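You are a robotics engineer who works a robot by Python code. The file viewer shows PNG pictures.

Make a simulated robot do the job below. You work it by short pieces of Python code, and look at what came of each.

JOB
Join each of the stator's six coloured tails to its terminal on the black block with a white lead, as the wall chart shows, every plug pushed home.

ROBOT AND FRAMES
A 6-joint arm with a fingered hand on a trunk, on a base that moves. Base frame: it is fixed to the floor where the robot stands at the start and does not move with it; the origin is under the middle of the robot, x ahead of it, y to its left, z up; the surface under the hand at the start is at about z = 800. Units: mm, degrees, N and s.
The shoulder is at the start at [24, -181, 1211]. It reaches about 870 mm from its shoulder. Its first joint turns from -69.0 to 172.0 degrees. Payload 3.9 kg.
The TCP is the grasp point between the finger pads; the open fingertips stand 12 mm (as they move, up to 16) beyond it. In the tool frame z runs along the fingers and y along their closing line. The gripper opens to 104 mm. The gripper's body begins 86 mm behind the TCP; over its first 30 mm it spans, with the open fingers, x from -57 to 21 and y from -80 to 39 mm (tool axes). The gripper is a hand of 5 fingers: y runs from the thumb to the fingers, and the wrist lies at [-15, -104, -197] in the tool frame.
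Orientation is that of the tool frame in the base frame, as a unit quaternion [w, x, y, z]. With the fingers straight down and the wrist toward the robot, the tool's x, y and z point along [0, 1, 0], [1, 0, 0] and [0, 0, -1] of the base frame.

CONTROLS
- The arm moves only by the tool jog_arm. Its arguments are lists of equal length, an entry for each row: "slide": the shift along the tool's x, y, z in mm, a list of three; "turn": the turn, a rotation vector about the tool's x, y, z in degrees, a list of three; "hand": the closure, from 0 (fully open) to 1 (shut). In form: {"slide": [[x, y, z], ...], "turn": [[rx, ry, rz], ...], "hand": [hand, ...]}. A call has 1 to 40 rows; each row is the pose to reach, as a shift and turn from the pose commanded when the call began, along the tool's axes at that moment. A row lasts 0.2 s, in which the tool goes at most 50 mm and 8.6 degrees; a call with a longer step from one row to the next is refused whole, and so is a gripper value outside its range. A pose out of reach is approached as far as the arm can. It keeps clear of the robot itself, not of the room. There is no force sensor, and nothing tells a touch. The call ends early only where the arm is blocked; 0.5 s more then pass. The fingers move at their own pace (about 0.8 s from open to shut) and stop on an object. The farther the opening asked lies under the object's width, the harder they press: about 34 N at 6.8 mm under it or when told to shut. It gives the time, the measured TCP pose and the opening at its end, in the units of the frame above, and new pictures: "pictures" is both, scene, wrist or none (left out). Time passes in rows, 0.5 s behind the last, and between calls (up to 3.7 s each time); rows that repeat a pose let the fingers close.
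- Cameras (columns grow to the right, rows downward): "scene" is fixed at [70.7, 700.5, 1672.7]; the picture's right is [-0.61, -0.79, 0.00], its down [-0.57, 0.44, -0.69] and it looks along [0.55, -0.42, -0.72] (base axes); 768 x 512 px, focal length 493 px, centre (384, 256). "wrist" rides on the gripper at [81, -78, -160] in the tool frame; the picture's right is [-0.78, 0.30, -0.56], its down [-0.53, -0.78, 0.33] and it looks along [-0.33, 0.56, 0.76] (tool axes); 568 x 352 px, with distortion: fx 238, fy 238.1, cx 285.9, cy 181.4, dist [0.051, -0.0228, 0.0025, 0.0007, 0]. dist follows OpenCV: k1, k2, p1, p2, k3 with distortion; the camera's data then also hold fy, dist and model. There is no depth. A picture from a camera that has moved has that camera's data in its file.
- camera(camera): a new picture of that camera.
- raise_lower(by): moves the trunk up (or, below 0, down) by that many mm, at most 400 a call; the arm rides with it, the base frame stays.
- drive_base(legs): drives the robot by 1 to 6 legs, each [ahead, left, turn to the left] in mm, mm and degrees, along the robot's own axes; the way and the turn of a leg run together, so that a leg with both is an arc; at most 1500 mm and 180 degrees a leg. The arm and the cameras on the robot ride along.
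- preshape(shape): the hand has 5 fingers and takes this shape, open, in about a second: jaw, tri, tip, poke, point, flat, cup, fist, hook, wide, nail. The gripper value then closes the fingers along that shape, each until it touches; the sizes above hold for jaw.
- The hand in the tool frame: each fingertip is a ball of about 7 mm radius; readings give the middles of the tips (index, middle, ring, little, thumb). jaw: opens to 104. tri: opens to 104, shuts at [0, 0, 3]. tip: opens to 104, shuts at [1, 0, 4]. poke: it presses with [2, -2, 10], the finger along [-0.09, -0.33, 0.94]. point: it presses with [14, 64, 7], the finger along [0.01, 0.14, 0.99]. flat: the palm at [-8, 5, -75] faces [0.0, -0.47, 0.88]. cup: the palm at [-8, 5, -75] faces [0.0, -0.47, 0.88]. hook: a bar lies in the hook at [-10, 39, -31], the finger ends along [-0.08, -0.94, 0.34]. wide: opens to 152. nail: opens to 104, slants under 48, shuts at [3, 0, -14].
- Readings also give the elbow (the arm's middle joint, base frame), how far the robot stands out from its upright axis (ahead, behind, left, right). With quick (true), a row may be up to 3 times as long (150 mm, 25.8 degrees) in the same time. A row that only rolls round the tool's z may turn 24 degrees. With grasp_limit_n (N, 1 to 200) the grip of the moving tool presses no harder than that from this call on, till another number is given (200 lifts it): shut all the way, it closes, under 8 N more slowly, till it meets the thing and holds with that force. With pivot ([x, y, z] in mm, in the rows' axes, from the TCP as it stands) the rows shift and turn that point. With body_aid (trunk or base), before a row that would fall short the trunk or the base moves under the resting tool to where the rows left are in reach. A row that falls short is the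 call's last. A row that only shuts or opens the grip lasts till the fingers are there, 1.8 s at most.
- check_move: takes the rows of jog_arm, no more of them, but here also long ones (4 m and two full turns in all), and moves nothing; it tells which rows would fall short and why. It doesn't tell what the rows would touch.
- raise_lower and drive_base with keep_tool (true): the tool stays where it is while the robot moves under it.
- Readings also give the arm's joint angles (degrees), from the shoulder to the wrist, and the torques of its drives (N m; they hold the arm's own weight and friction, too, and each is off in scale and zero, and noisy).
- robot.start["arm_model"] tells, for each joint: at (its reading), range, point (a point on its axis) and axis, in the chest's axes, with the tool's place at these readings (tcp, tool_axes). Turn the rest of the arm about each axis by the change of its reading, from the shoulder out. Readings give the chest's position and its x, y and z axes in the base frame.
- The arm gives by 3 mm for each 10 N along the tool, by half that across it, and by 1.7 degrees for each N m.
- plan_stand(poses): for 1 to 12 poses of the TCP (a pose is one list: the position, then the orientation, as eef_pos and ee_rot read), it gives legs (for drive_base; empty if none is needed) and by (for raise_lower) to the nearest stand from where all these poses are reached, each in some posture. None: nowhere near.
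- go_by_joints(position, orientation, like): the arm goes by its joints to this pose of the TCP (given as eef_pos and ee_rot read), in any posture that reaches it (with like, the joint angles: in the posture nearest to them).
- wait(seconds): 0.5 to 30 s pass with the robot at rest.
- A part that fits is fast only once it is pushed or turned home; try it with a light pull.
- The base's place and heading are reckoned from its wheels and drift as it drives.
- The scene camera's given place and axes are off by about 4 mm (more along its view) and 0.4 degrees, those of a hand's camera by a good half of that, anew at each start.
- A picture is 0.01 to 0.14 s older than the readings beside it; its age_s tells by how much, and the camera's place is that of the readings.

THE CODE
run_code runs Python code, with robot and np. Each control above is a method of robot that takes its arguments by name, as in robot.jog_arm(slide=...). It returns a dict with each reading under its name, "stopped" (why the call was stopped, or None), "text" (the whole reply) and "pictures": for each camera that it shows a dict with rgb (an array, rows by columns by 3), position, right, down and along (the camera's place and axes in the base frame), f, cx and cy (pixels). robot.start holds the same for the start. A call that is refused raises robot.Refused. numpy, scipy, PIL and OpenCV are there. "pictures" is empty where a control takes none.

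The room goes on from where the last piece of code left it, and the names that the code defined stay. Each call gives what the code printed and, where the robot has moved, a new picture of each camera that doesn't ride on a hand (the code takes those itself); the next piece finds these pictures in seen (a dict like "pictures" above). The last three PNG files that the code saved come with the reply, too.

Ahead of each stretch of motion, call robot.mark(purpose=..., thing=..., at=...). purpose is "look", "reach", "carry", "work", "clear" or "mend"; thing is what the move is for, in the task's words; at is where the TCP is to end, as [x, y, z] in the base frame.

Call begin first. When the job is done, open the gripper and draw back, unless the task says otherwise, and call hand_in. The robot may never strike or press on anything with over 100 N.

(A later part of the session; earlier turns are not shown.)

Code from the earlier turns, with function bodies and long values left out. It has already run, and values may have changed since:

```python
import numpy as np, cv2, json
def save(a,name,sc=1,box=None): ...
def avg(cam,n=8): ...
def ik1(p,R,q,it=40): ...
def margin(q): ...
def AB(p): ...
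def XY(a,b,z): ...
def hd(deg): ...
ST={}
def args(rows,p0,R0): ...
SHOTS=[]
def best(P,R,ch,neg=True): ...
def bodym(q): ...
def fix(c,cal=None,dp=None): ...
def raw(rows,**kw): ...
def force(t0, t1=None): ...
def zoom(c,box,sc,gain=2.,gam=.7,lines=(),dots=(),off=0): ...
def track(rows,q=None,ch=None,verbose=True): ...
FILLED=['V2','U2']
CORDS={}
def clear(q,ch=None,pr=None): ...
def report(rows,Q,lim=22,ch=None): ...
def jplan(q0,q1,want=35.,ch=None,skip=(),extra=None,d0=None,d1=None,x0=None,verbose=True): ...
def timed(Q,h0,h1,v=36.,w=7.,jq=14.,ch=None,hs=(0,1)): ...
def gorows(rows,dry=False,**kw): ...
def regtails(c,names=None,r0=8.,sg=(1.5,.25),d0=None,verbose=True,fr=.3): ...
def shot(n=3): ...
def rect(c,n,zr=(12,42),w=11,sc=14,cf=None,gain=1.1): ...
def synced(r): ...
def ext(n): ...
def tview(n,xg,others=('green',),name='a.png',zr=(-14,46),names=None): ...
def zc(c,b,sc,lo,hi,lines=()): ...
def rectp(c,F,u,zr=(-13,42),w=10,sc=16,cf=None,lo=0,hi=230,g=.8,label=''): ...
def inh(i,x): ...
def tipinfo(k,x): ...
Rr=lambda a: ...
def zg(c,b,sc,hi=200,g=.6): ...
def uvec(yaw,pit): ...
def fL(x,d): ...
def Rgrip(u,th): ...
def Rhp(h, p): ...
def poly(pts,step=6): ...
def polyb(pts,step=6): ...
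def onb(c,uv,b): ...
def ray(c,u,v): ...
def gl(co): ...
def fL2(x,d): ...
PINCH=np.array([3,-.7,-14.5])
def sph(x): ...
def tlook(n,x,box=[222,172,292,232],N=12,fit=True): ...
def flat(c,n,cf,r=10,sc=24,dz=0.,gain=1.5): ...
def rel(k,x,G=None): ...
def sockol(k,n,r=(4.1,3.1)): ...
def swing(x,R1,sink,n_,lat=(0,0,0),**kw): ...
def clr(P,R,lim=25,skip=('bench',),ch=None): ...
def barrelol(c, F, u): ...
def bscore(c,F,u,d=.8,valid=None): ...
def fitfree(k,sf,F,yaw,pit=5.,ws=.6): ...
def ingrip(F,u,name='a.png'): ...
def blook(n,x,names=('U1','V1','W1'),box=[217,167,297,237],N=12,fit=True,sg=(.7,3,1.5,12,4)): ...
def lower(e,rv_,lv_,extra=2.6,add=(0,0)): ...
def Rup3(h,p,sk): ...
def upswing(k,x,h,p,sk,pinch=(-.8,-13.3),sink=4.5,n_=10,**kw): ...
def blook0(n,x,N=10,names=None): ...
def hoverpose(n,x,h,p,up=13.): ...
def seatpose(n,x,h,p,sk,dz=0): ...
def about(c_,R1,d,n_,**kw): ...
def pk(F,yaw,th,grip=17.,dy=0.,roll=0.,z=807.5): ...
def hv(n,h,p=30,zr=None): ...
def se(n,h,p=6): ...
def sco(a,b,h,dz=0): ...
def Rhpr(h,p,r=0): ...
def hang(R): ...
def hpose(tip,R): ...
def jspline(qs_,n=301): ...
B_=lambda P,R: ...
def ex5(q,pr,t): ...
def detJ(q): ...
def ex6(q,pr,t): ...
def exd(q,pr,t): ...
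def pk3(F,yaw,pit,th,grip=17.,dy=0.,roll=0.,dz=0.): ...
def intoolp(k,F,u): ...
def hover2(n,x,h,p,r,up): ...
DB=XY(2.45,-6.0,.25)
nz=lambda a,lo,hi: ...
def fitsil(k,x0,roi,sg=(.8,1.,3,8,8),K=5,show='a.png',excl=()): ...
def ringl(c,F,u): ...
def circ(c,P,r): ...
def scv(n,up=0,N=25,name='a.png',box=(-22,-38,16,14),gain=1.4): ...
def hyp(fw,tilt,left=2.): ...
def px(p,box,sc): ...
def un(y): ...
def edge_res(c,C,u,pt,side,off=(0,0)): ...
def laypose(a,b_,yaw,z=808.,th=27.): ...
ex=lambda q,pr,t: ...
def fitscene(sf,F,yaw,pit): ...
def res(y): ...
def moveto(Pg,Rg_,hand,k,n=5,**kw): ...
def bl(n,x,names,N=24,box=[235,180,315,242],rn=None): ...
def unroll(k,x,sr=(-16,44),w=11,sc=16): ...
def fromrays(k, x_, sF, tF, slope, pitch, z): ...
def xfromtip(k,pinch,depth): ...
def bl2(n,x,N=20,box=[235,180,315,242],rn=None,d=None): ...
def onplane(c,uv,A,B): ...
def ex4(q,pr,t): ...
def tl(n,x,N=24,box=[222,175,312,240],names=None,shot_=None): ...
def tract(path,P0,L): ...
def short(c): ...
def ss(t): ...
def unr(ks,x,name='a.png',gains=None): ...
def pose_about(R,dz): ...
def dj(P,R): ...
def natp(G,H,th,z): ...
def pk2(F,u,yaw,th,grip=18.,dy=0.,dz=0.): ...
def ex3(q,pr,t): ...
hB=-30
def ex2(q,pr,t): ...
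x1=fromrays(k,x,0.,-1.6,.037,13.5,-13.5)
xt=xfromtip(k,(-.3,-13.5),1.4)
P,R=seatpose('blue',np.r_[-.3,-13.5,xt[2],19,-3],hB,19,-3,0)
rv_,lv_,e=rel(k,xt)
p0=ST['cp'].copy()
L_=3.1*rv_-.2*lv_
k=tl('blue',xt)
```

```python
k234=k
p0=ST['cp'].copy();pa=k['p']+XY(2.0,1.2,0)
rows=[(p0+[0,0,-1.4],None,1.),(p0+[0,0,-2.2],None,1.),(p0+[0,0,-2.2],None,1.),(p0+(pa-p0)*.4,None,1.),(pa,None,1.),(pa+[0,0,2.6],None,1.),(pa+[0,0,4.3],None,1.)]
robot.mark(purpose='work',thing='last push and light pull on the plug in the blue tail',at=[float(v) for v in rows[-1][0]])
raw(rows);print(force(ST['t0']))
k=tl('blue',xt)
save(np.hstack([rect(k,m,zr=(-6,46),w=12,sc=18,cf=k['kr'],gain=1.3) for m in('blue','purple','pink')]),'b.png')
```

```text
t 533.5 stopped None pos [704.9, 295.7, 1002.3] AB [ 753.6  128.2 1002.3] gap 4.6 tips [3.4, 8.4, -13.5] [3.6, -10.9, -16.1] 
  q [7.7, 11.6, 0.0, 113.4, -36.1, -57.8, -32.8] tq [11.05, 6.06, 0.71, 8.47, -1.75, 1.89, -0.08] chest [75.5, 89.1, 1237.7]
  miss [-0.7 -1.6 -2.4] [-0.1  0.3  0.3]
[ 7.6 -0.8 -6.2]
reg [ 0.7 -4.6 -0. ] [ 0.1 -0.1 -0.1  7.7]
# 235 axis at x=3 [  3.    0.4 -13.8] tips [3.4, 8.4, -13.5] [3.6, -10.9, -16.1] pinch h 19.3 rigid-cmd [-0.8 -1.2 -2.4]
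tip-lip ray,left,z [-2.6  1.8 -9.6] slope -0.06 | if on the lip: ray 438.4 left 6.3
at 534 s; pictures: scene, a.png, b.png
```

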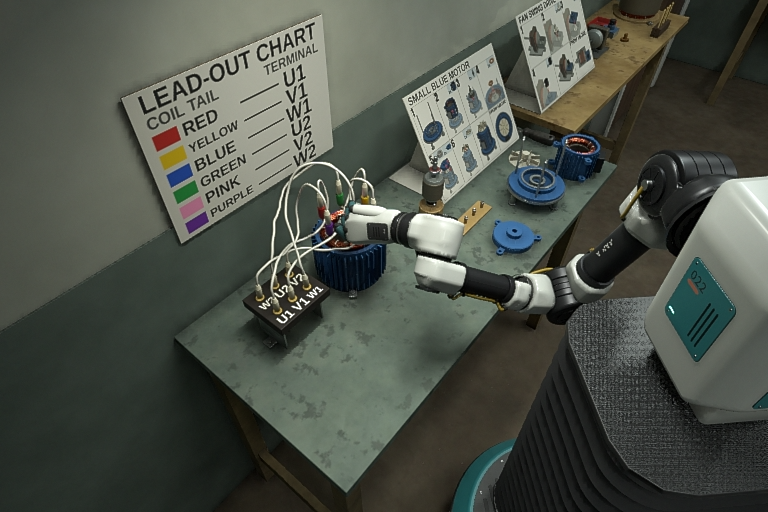

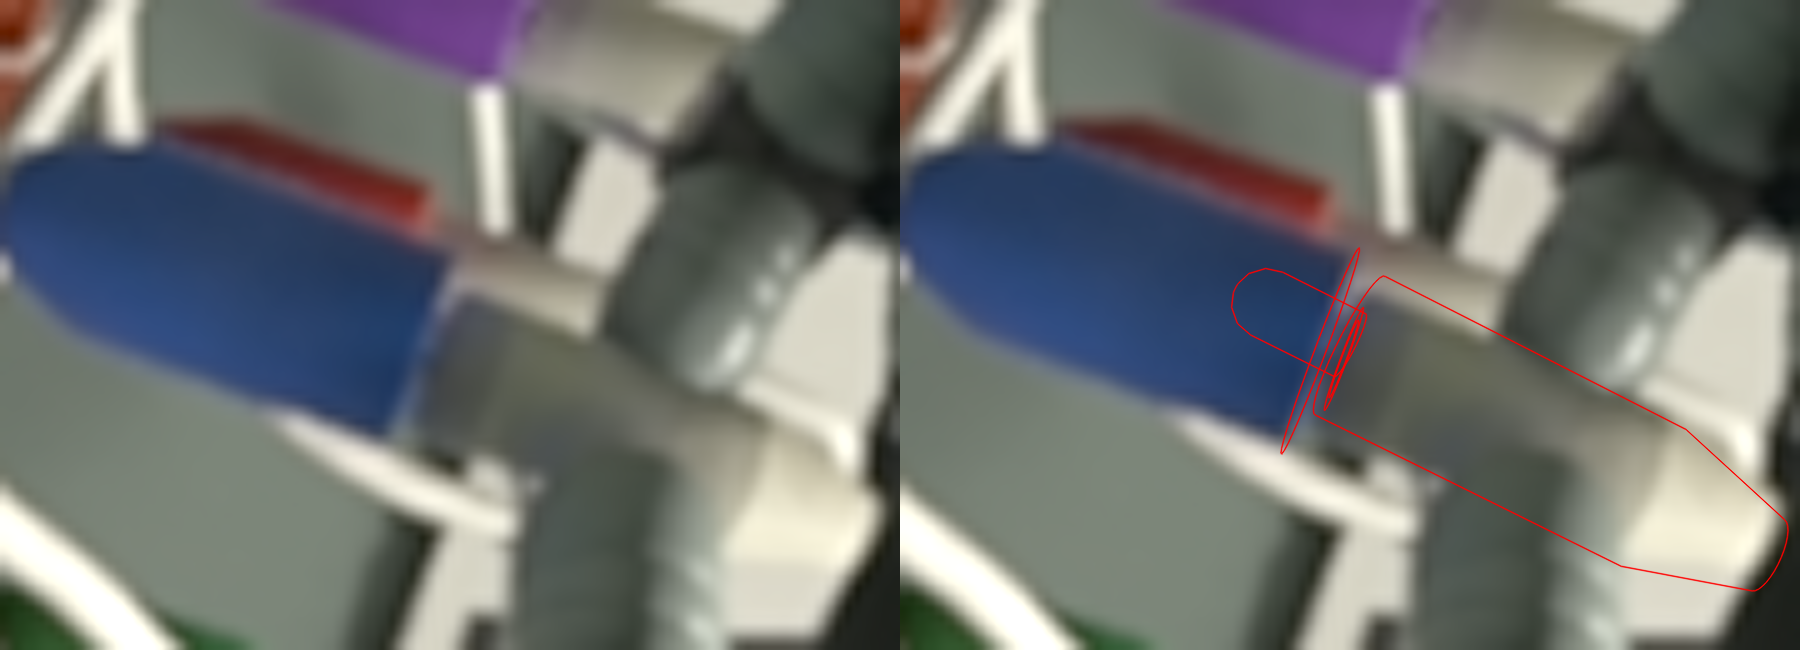

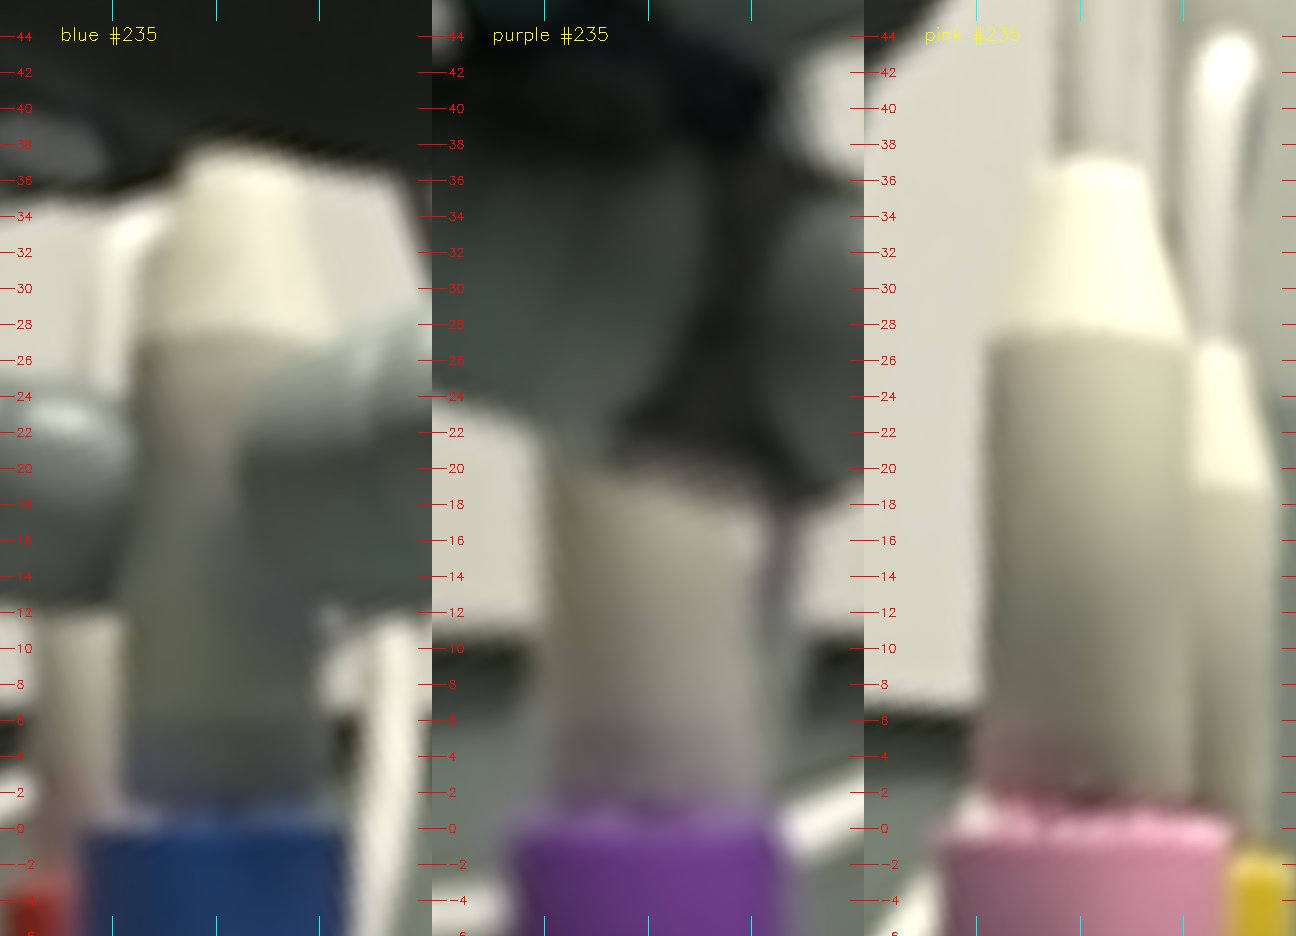

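```python
FILLED.append('blue');ZR=1.1
CORDS['L5']=polyb([(763,262,937),(775,262,1000),(790,240,1080),(790,190,1130),(765,145,1110),(745,131,1050)])
p0=ST['cp'].copy();R0=ST['cR'].copy()
rows=[(p0+[0,0,-2.5],R0,1.),(p0+[0,0,-3.5],R0,.9),(p0+[0,0,-3.],R0,.85),(p0-5*hd(-22)+[0,0,-2],R0,.85),(p0-16*hd(-22)+[0,0,1],R0,.85),(p0-33*hd(-20)+[0,0,7],R0,.82)]
pe=rows[-1][0];best_=[]
for da in(-50,-70,-90):
  for db in(-30,0,20):
    for dz in(20,45):
      for h,p in((-30,24),(-20,28),(-12,30)):
        P=pe+XY(da,db,dz);R=Rhpr(h,p,-3);m,q=best(P,R,ST['ch'])
        if q is not None and detJ(q)<-.2:best_.append((m,da,db,dz,h,p,round(float(detJ(q)),2),round(float(bodym(q)),1)))
for b_ in sorted(best_,reverse=True)[:25]:print(b_)
```

```text
(10, -50, -30, 45, -30, 24, -0.38, 6.7)
(9, -50, 0, 20, -20, 28, -0.37, 8.6)
(8, -50, 20, 45, -20, 28, -0.42, 5.7)
(8, -50, 20, 20, -12, 30, -0.35, 13.2)
(7, -50, 0, 45, -20, 28, -0.36, 10.4)
(7, -50, -30, 20, -30, 24, -0.39, 5.2)
(6, -50, 20, 45, -12, 30, -0.33, 15.2)
(6, -50, 20, 20, -20, 28, -0.43, 4.2)
(5, -50, 0, 20, -12, 30, -0.28, 19.4)
(5, -50, -30, 20, -20, 28, -0.27, 17.3)
(5, -70, 20, 20, -12, 30, -0.33, 7.4)
(5, -70, 0, 45, -20, 28, -0.33, 4.3)
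(4, -70, 0, 20, -20, 28, -0.34, 2.7)
(3, -50, 0, 45, -12, 30, -0.25, 22.0)
(3, -50, -30, 45, -20, 28, -0.25, 19.8)
(3, -70, 20, 45, -12, 30, -0.31, 9.2)
(2, -70, 0, 20, -12, 30, -0.26, 13.5)
(2, -70, -30, 20, -20, 28, -0.25, 11.2)
(1, -90, 20, 45, -12, 30, -0.29, 2.5)
(1, -90, 20, 20, -12, 30, -0.3, 0.7)
(0, -50, 0, 45, -30, 24, -0.46, 0.6)
(0, -50, 0, 20, -30, 24, -0.47, -0.5)
(0, -70, 20, 45, -20, 28, -0.38, -0.3)
(0, -70, 0, 45, -12, 30, -0.24, 15.8)
(0, -70, -30, 45, -20, 28, -0.24, 13.4)
at 534 s; pictures: none, as the robot has not moved
```

```python
cand=[]
qe=track(rows,verbose=False)[0][-1]
for a_ in(600,630):
  for b_ in(40,90,140,190):
    for z_ in(1030,1070):
      for h in(-30,-15,0,15):
        for p in(20,35):
          for r in(-30,-10,15):
            R=Rhpr(h,p,r);P=XY(a_,b_,z_)-R@PINCH
            q,e_=ik1(ST['ch'][1].T@(P-ST['ch'][0]),ST['ch'][1].T@R,qe,40)
            if e_>.5:continue
            m=min(margin(q).min(),abs(q[4])-8,bodym(q)*1.5)
            if m>14 and detJ(q)<-.2:cand.append((round(float(m)),a_,b_,z_,h,p,r,round(float(detJ(q)),2),round(float(np.abs(q-qe).max()))))
print(len(cand))
for c_ in sorted(cand,key=lambda c:c[-1])[:30]:print(c_)
```

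```text
0
at 534 s; pictures: none, as the robot has not moved
```

```python
print(qe,margin(qe),bodym(qe));print(robot.start['arm_model'] if False else '',[j['range'] for j in robot.start['arm_model']['joints']] if 'joints' in robot.start['arm_model'] else robot.start['arm_model'].keys())
cand=[]
for a_ in(600,640,670):
  for b_ in(40,100,160,220):
    for z_ in(960,1010,1060):
      for h in(-30,-10,10,25):
        for p in(5,20,35):
          for r in(-20,0,20):
            R=Rhpr(h,p,r);P=XY(a_,b_,z_)-R@PINCH
            q,e_=ik1(ST['ch'][1].T@(P-ST['ch'][0]),ST['ch'][1].T@R,qe,30)
            if e_>.5:continue
            m=min(margin(q).min(),abs(q[4])-8,bodym(q)*1.5)
            if m>10 and detJ(q)<-.18:cand.append((round(float(m)),a_,b_,z_,h,p,r,round(float(detJ(q)),2),round(float(np.abs(q-qe).max()))))
print(len(cand))
for a_ in(600,640,670):
    for c_ in sorted([c for c in cand if c[1]==a_],key=lambda c:c[-1])[:10]:print(c_)
```

```text
[  7.6   4.2 116.7 -40.4 -58.4 -37.8] [ 73.6  27.2  27.3 123.6  56.6 134.2] 7.546317412033862
 dict_keys(['at', 'range', 'point', 'axis', 'slides', 'tcp', 'tool_axes'])
174
(15, 600, 40, 960, -30, 5, 0, -0.31, 37)
(15, 600, 40, 960, -30, 20, 20, -0.31, 54)
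(17, 600, 40, 1010, -30, 5, 20, -0.34, 58)
(12, 600, 220, 960, 25, 20, 20, -0.26, 64)
(18, 600, 40, 960, -10, 5, 0, -0.2, 66)
(17, 600, 100, 1010, -10, 5, 20, -0.23, 66)
(21, 600, 40, 960, -30, 5, 20, -0.51, 71)
(12, 600, 220, 960, 25, 5, 0, -0.27, 71)
(10, 600, 160, 960, -10, 5, 20, -0.36, 73)
(26, 600, 100, 960, -10, 5, 20, -0.38, 82)
(16, 640, 40, 960, -30, 5, -20, -0.32, 28)
(10, 640, 100, 960, -30, 35, -20, -0.38, 28)
(14, 640, 100, 960, -10, 5, -20, -0.22, 28)
(14, 640, 40, 1010, -30, 5, 0, -0.25, 30)
(12, 640, 100, 960, -10, 20, 0, -0.18, 30)
(14, 640, 40, 960, -30, 20, 0, -0.26, 31)
(22, 640, 40, 960, -30, 5, 0, -0.36, 33)
(11, 640, 160, 960, -10, 35, 0, -0.37, 33)
(22, 640, 100, 960, -10, 5, 0, -0.19, 34)
(12, 640, 100, 960, -10, 35, 20, -0.18, 37)
(11, 670, 100, 1010, -30, 20, 0, -0.38, 12)
(12, 670, 160, 1060, -10, 20, 20, -0.27, 16)
(10, 670, 100, 1060, -30, 20, 0, -0.34, 17)
(11, 670, 100, 1060, -30, 20, 20, -0.33, 17)
(16, 670, 100, 960, -30, 35, 0, -0.42, 18)
(12, 670, 100, 960, -30, 20, -20, -0.48, 20)
(13, 670, 160, 960, -10, 35, 20, -0.37, 20)
(12, 670, 40, 1010, -30, 5, -20, -0.28, 21)
(11, 670, 100, 1010, -30, 35, 0, -0.35, 23)
(10, 670, 100, 1010, -10, 5, -20, -0.21, 23)
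at 534 s; pictures: none, as the robot has not moved
```

```python
rows=[(p0+[0,0,-2.5],R0,1.),(p0+[0,0,-3.5],R0,.9),(p0+[0,0,-3.],R0,.85),(p0-5*hd(-22)+[0,0,-2],R0,.85),(p0-16*hd(-18)+[0,0,1],R0,.85),(p0-32*hd(-8)+[0,0,6],R0,.82),(p0-46*hd(4)+[0,0,11],R0,.8),(p0-53*hd(10)+[0,0,13],R0,.8)]
Q,ok=track(rows);report([(p+DB,R,h) for p,R,h in rows],Q,lim=20);print([round(float(detJ(q)),2) for q in Q]);tx=robot.check_move(**args(rows,p0,R0))['text'];print(tx[:80])
assert ok and 'would fall short' not in tx
robot.mark(purpose='clear',thing='plug in the blue tail',at=[float(v) for v in rows[-1][0]])
raw(rows)
k=tl('blue',xt,box=[170,130,350,280])
save(np.hstack([rect(k,m,zr=(-6,44),w=10,sc=16,cf=k['kr'],gain=1.2) for m in('blue','pink','purple','red','green','yellow')]),'b.png')
save(zoom(k,[0,0,568,352],2.5,gain=1.1),'a.png')
```

```text
rows 8 err 0 maxstep 3.6 margin 21.0 body 6.4 7 min|q6| 57.0 minq4 112.0 end [  3.5   4.6 123.  -39.5 -60.4 -39.1]
  near: {'blue': (12, 'ttip', 1), 'plug purple': (18, 'iDIP', 0), 'plug pink': (17, 'tIP', 0), 'plug blue': (-2, 'cDIP', 0), 'cord L5': (4, 'cDIP', 1), 'pink': (20, 'tIP', 1)}
[-0.61, -0.61, -0.61, -0.61, -0.59, -0.55, -0.5, -0.47]
every row is in reach
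fingertips at the last pose, as now bent (base frame): [[6
t 536.1 stopped None pos [654.9, 276.7, 1020.2] AB [ 700.6  121.1 1020.2] gap 19.5 tips [2.8, 16.9, -13.3] [2.2, -17.9, -15.3] 
  q [3.1, 4.7, 0.0, 124.1, -39.0, -60.7, -39.6] tq [6.83, 3.52, 0.78, 6.19, -0.97, 1.03, 0.02] chest [75.5, 88.0, 1237.8]
  miss [-2.   0.2  2.5] [ 0.1 -0.   0.3]
reg [ 4.4 -7.6 -0.1] [ 0.2 -0.1  0.4  7.3]
# 236 axis at x=3 [ 3.  33.2 26.5] tips [2.8, 16.9, -13.3] [2.2, -17.9, -15.3] pinch h 24.9 rigid-cmd [-2.3 -0.5  1.7]
tip-lip ray,left,z [-51.8  -9.2   8.2] slope 0.03 | if on the lip: ray -361.9 left 6.7
at 536 s; pictures: scene, b.png, a.png
```

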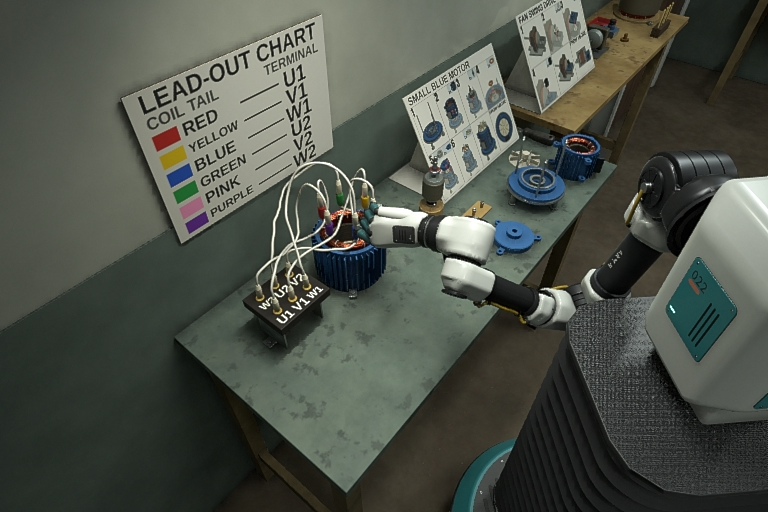

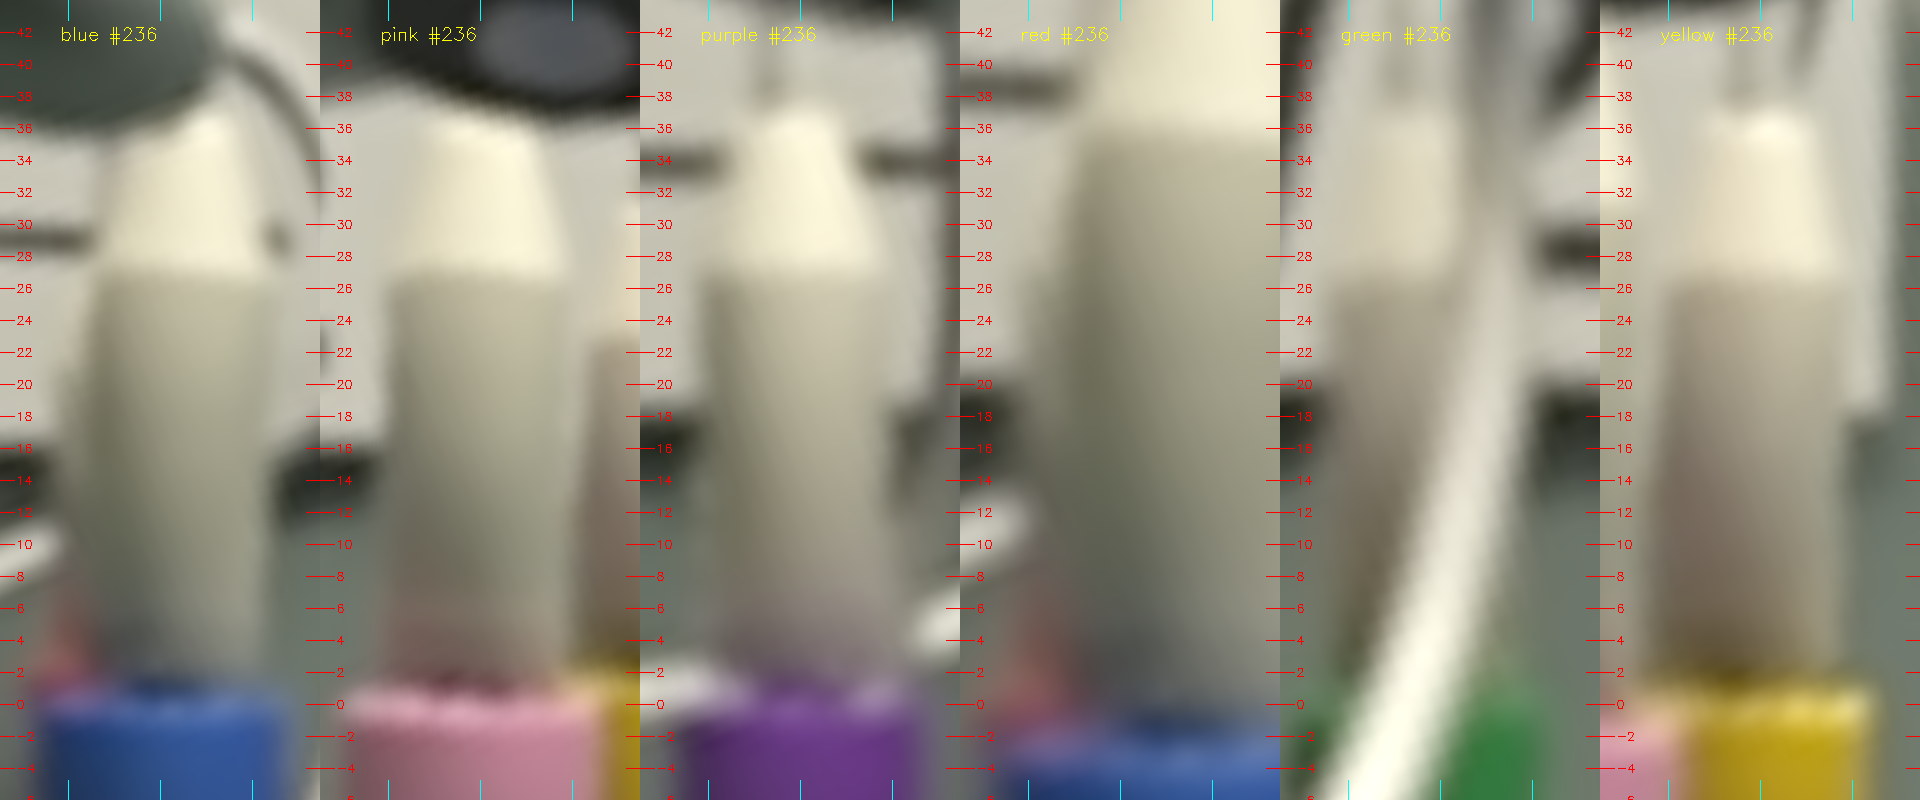

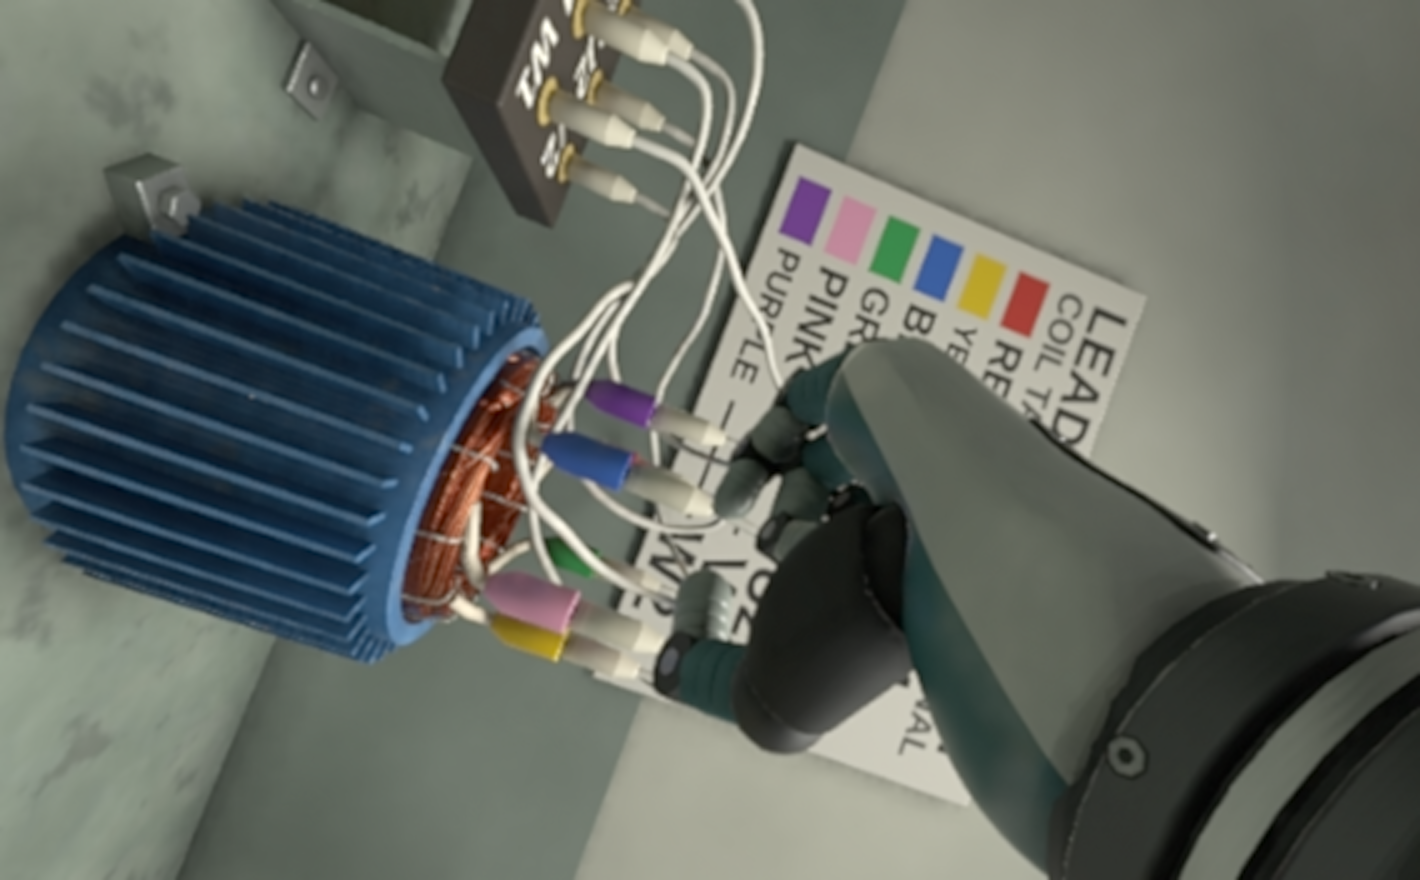

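```python
qe=ST['q'];cand=[]
for a_ in(600,615,630):
  for b_ in(20,40,60):
    for z_ in(990,1010):
      for h in(-35,-28):
        for p in(5,12):
          for r in(0,10,20):
            R=Rhpr(h,p,r);P=XY(a_,b_,z_)-R@PINCH
            q,e_=ik1(ST['ch'][1].T@(P-ST['ch'][0]),ST['ch'][1].T@R,qe,30)
            if e_>.5:continue
            m=min(margin(q).min(),abs(q[4])-8,bodym(q)*1.5)
            if m>13 and detJ(q)<-.22:cand.append((round(float(np.abs(q-qe).max()))+.5*(a_-600),a_,b_,z_,h,p,r,round(float(detJ(q)),2),round(float(m)),q))
cand.sort(key=lambda c:c[0])
for c_ in cand[:5]:print(c_[:-1])
q1=cand[0][-1]
Qm=jplan(ST['q'],q1,want=60,extra=ex)
rows=timed(Qm,.8,0.,v=30,w=6,hs=(.4,1))
Q,ok=track(rows);print(robot.check_move(**args(rows,ST['cp'],ST['cR']))['text'][:60])
for r_,q in zip(rows,Q):print(AB(r_[0]+r_[1]@PINCH).round(),round(r_[2],2),round(detJ(q),2),round(bodym(q)),{k_:(round(v[0]),v[1]) for k_,v in clear(q,None,(r_[0]+DB,r_[1])).items() if v[0]<70})
```

```text
(32.0, 600, 20, 990, -35, 5, 0, -0.28, 13)
(37.0, 630, 40, 990, -35, 12, 0, -0.29, 14)
(37.5, 615, 20, 990, -35, 5, 0, -0.29, 15)
(38.0, 630, 40, 1010, -35, 5, 0, -0.3, 14)
(38.5, 615, 40, 990, -28, 5, 0, -0.24, 14)
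via [-1.  1.  6. 10.  6.  2.  0.  4.  2.  2.  2.  1.] cost 1.2
rows 8 err 0 maxstep 6.3 margin 13.0 body 6.0 1 min|q6| 52.0 minq4 125.0 end [-28.5  13.2 130.7 -66.1 -52.4 -12. ]
every row is in reach
fingertips at the last pose, as now be
[ 683.  122. 1023.] 0.8 -0.43 6 {'pink': (66, 'ttip'), 'blue': (46, 'iDIP'), 'plug pink': (59, 'ttip'), 'plug blue': (30, 'iDIP'), 'cord V2': (63, 'ttip'), 'cord L5': (43, 'iDIP')}
[ 673.  110. 1022.] 0.8 -0.36 6 {'pink': (68, 'itip'), 'blue': (52, 'iDIP'), 'plug pink': (60, 'itip'), 'plug blue': (39, 'iDIP'), 'cord V2': (64, 'itip'), 'cord L5': (52, 'iDIP')}
[ 658.   90. 1019.] 0.8 -0.3 6 {'blue': (64, 'iDIP'), 'plug pink': (63, 'iDIP'), 'plug blue': (56, 'iDIP'), 'cord V2': (67, 'iDIP'), 'cord L5': (68, 'iDIP')}
[ 645.   69. 1013.] 0.67 -0.27 8 {'plug pink': (68, 'iDIP')}
[ 630.   49. 1006.] 0.5 -0.27 10 {}
[614.  32. 998.] 0.33 -0.27 10 {}
[604.  23. 992.] 0.17 -0.28 10 {}
[600.  20. 990.] 0.0 -0.28 10 {}
at 536 s; pictures: scene
```

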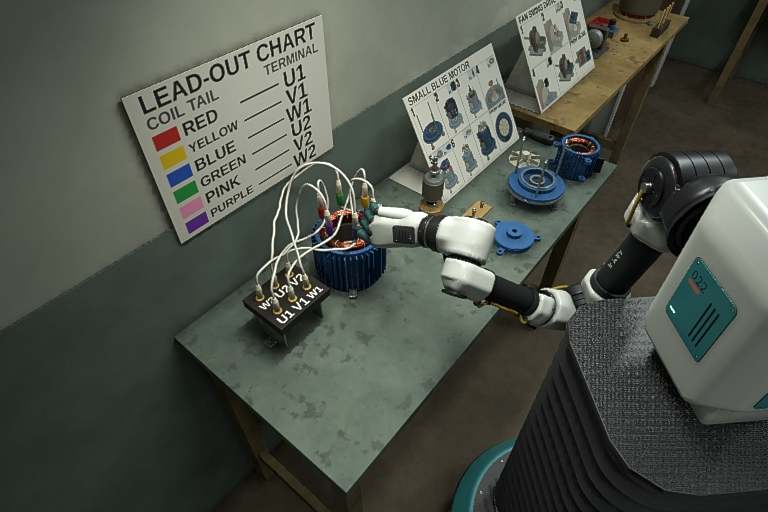

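```python
robot.mark(purpose='clear',thing='stator and leads: draw the open hand back',at=[float(v) for v in rows[-1][0]])
gorows(rows)
k=shot(30);sc_=avg('scene',20)
xr=regtails(k,verbose=False,sg=(4,.25),d0=np.r_[DB,0,0,0]);k['kr']=fix(k,dp=xr[:6]);print(AB(xr[:3]),xr[3:])
save(np.hstack([rect(k,m,zr=(-8,46),w=10,sc=14,cf=k['kr'],gain=1.2) for m in('blue','pink','purple','red','green','yellow')]),'b.png')
save(zoom(k,[0,0,568,352],2.5,gain=1.1),'a.png')
save(zoom(sc_,[235,145,405,335],7,gain=1.1),'s.png')
```

```text
rows 8 err 0 maxstep 6.3 margin 13.0 body 6.0 1 min|q6| 52.0 minq4 125.0 end [-28.5  13.2 130.7 -66.1 -52.4 -12. ]
  near: {}
t 538.8 stopped None pos [591.9, 146.9, 993.6] AB [609.8   8.9 993.6] gap 97.4 tips [0.4, 58.8, 3.3] [0.1, -60.6, 1.6] 
  q [-29.7, 14.4, 0.0, 131.5, -66.2, -53.0, -11.0] tq [-0.64, 4.84, 0.41, 6.57, -0.77, 0.36, -0.06] chest [73.9, 87.0, 1237.7]
  miss [-1.9 -3.7  1.9] [-0.  -0.1  0. ]
[ 4.2 -3.2  2.5] [-0.1  0.3  0.   7.5]
at 540 s; pictures: scene, b.png, a.png, s.png
```

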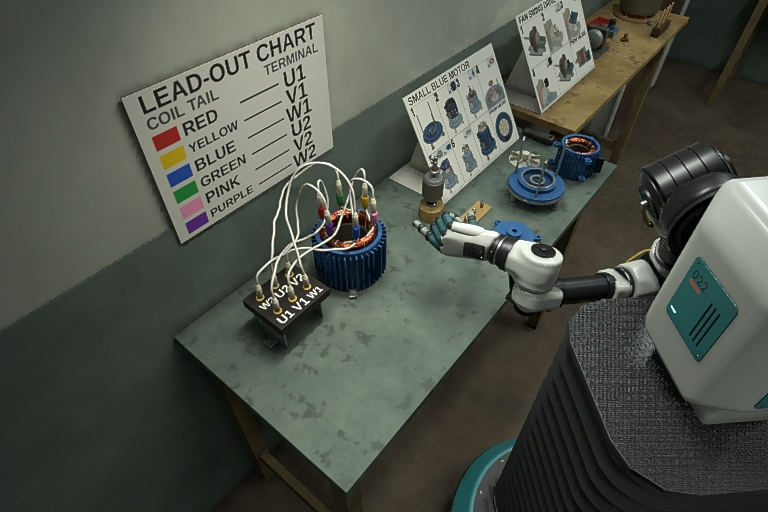

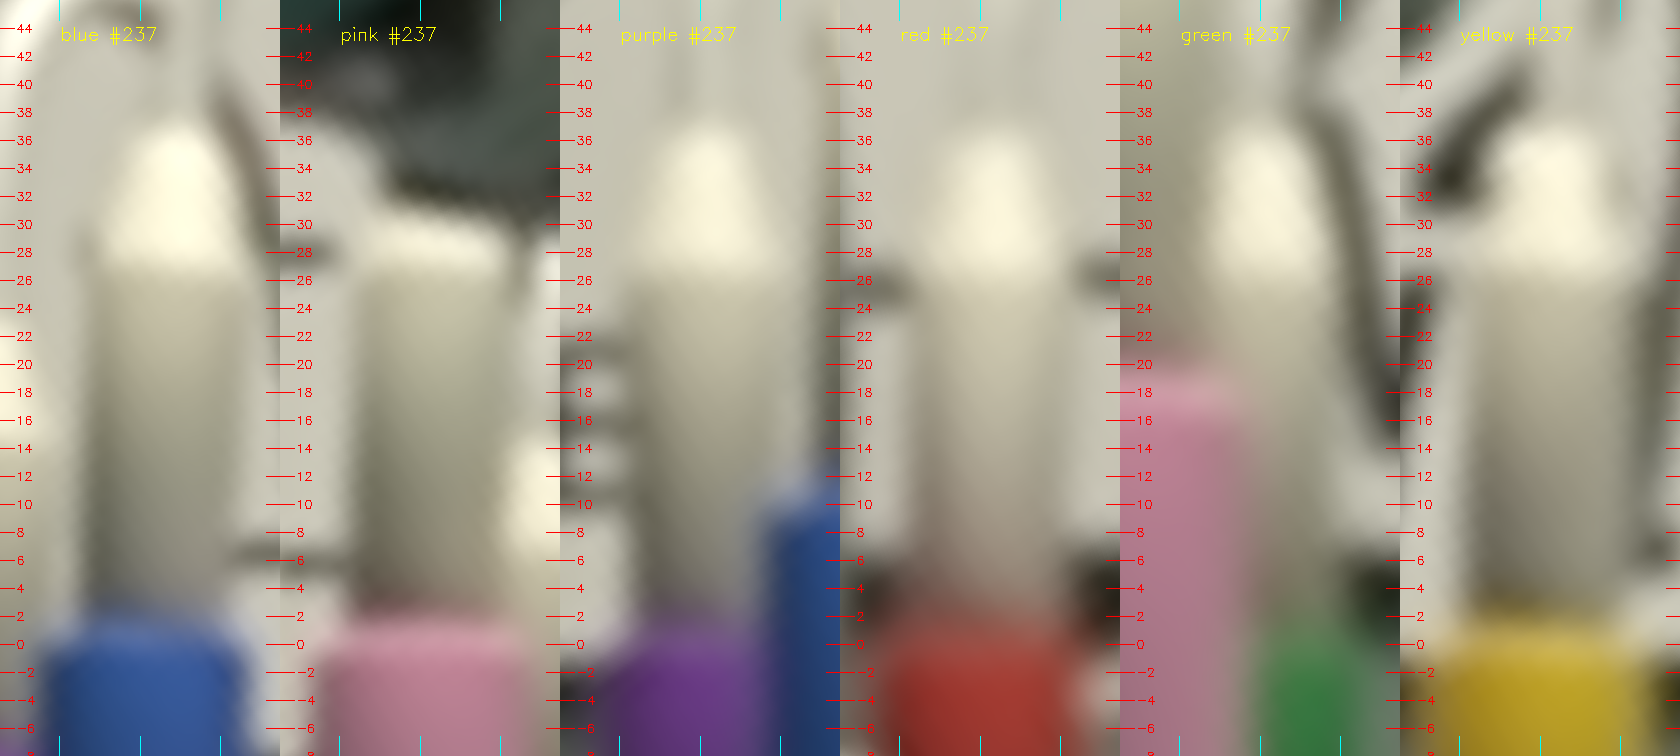

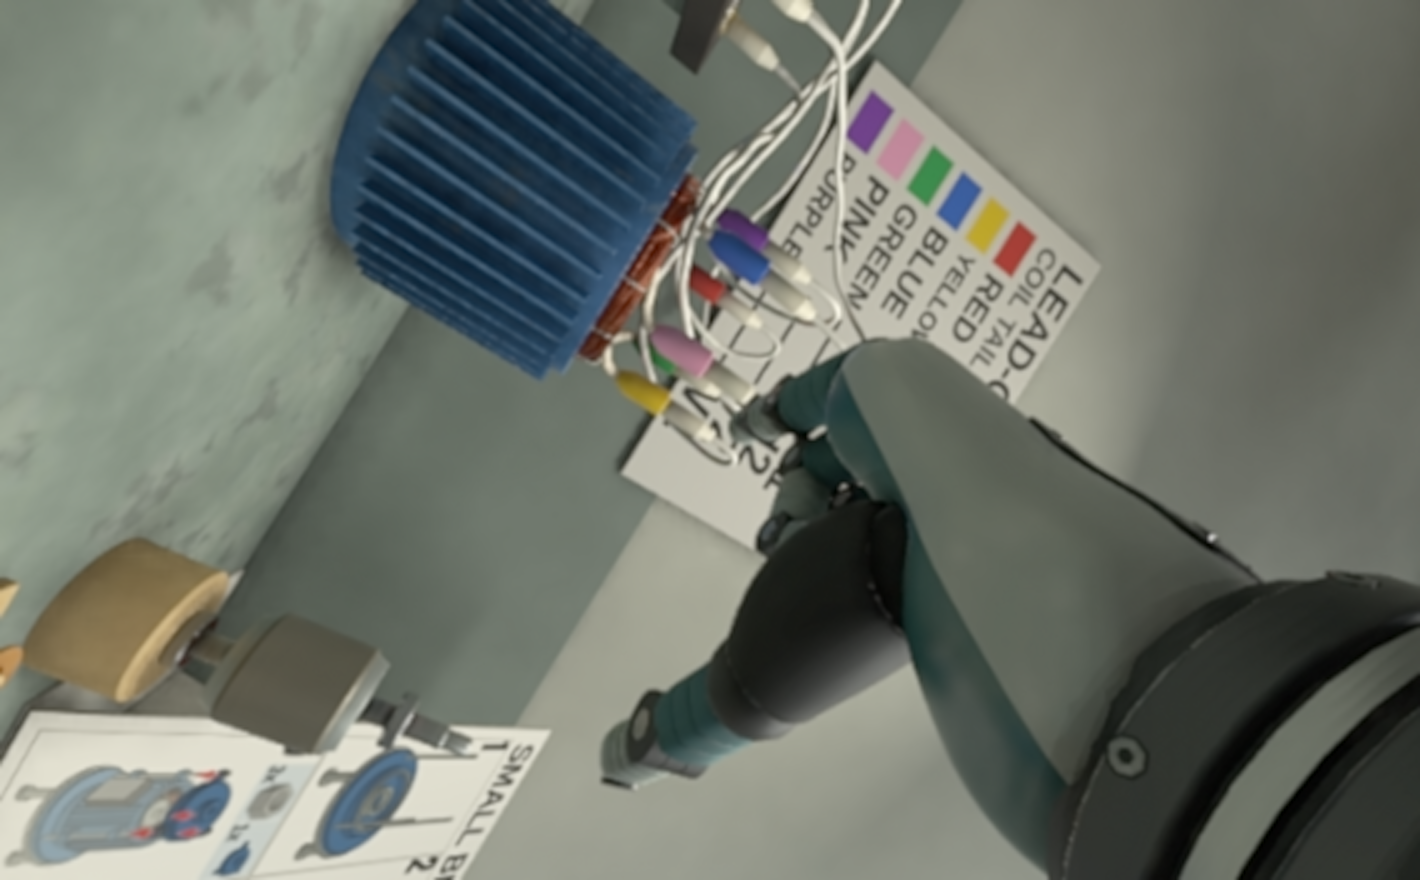

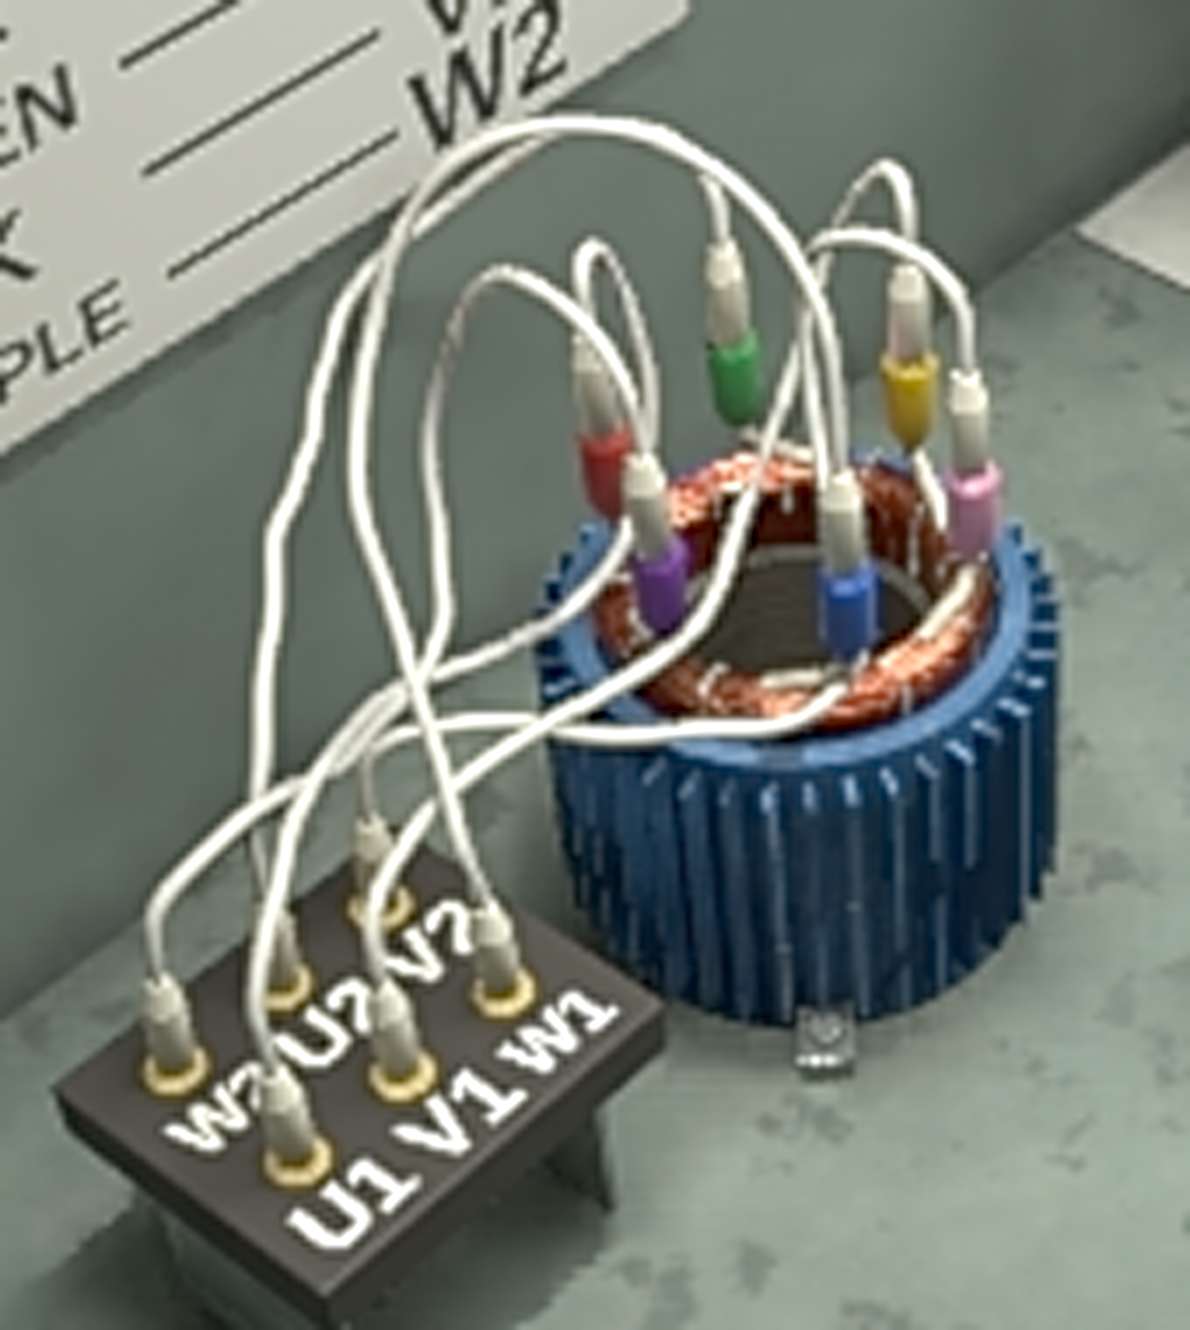

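```python
s_=SHOTS[236]
save(np.hstack([rect(s_,m,zr=(-8,46),w=10,sc=14,cf=s_['kr'],gain=1.3) for m in('W1','V2','U2','V1')]),'b.png')
a0=robot.start['pictures']['scene']['rgb']
box=[380,110,630,280]
save(np.vstack([cv2.resize(im[box[1]:box[3],box[0]:box[2]],None,fx=4.4,fy=4.4,interpolation=cv2.INTER_CUBIC) for im in(a0,sc_['rgb'])]),'a.png')
save(zoom(sc_,[115,10,345,250],5,gain=1.),'c.png')
```

```text
at 540 s; pictures: b.png, a.png, c.png
```

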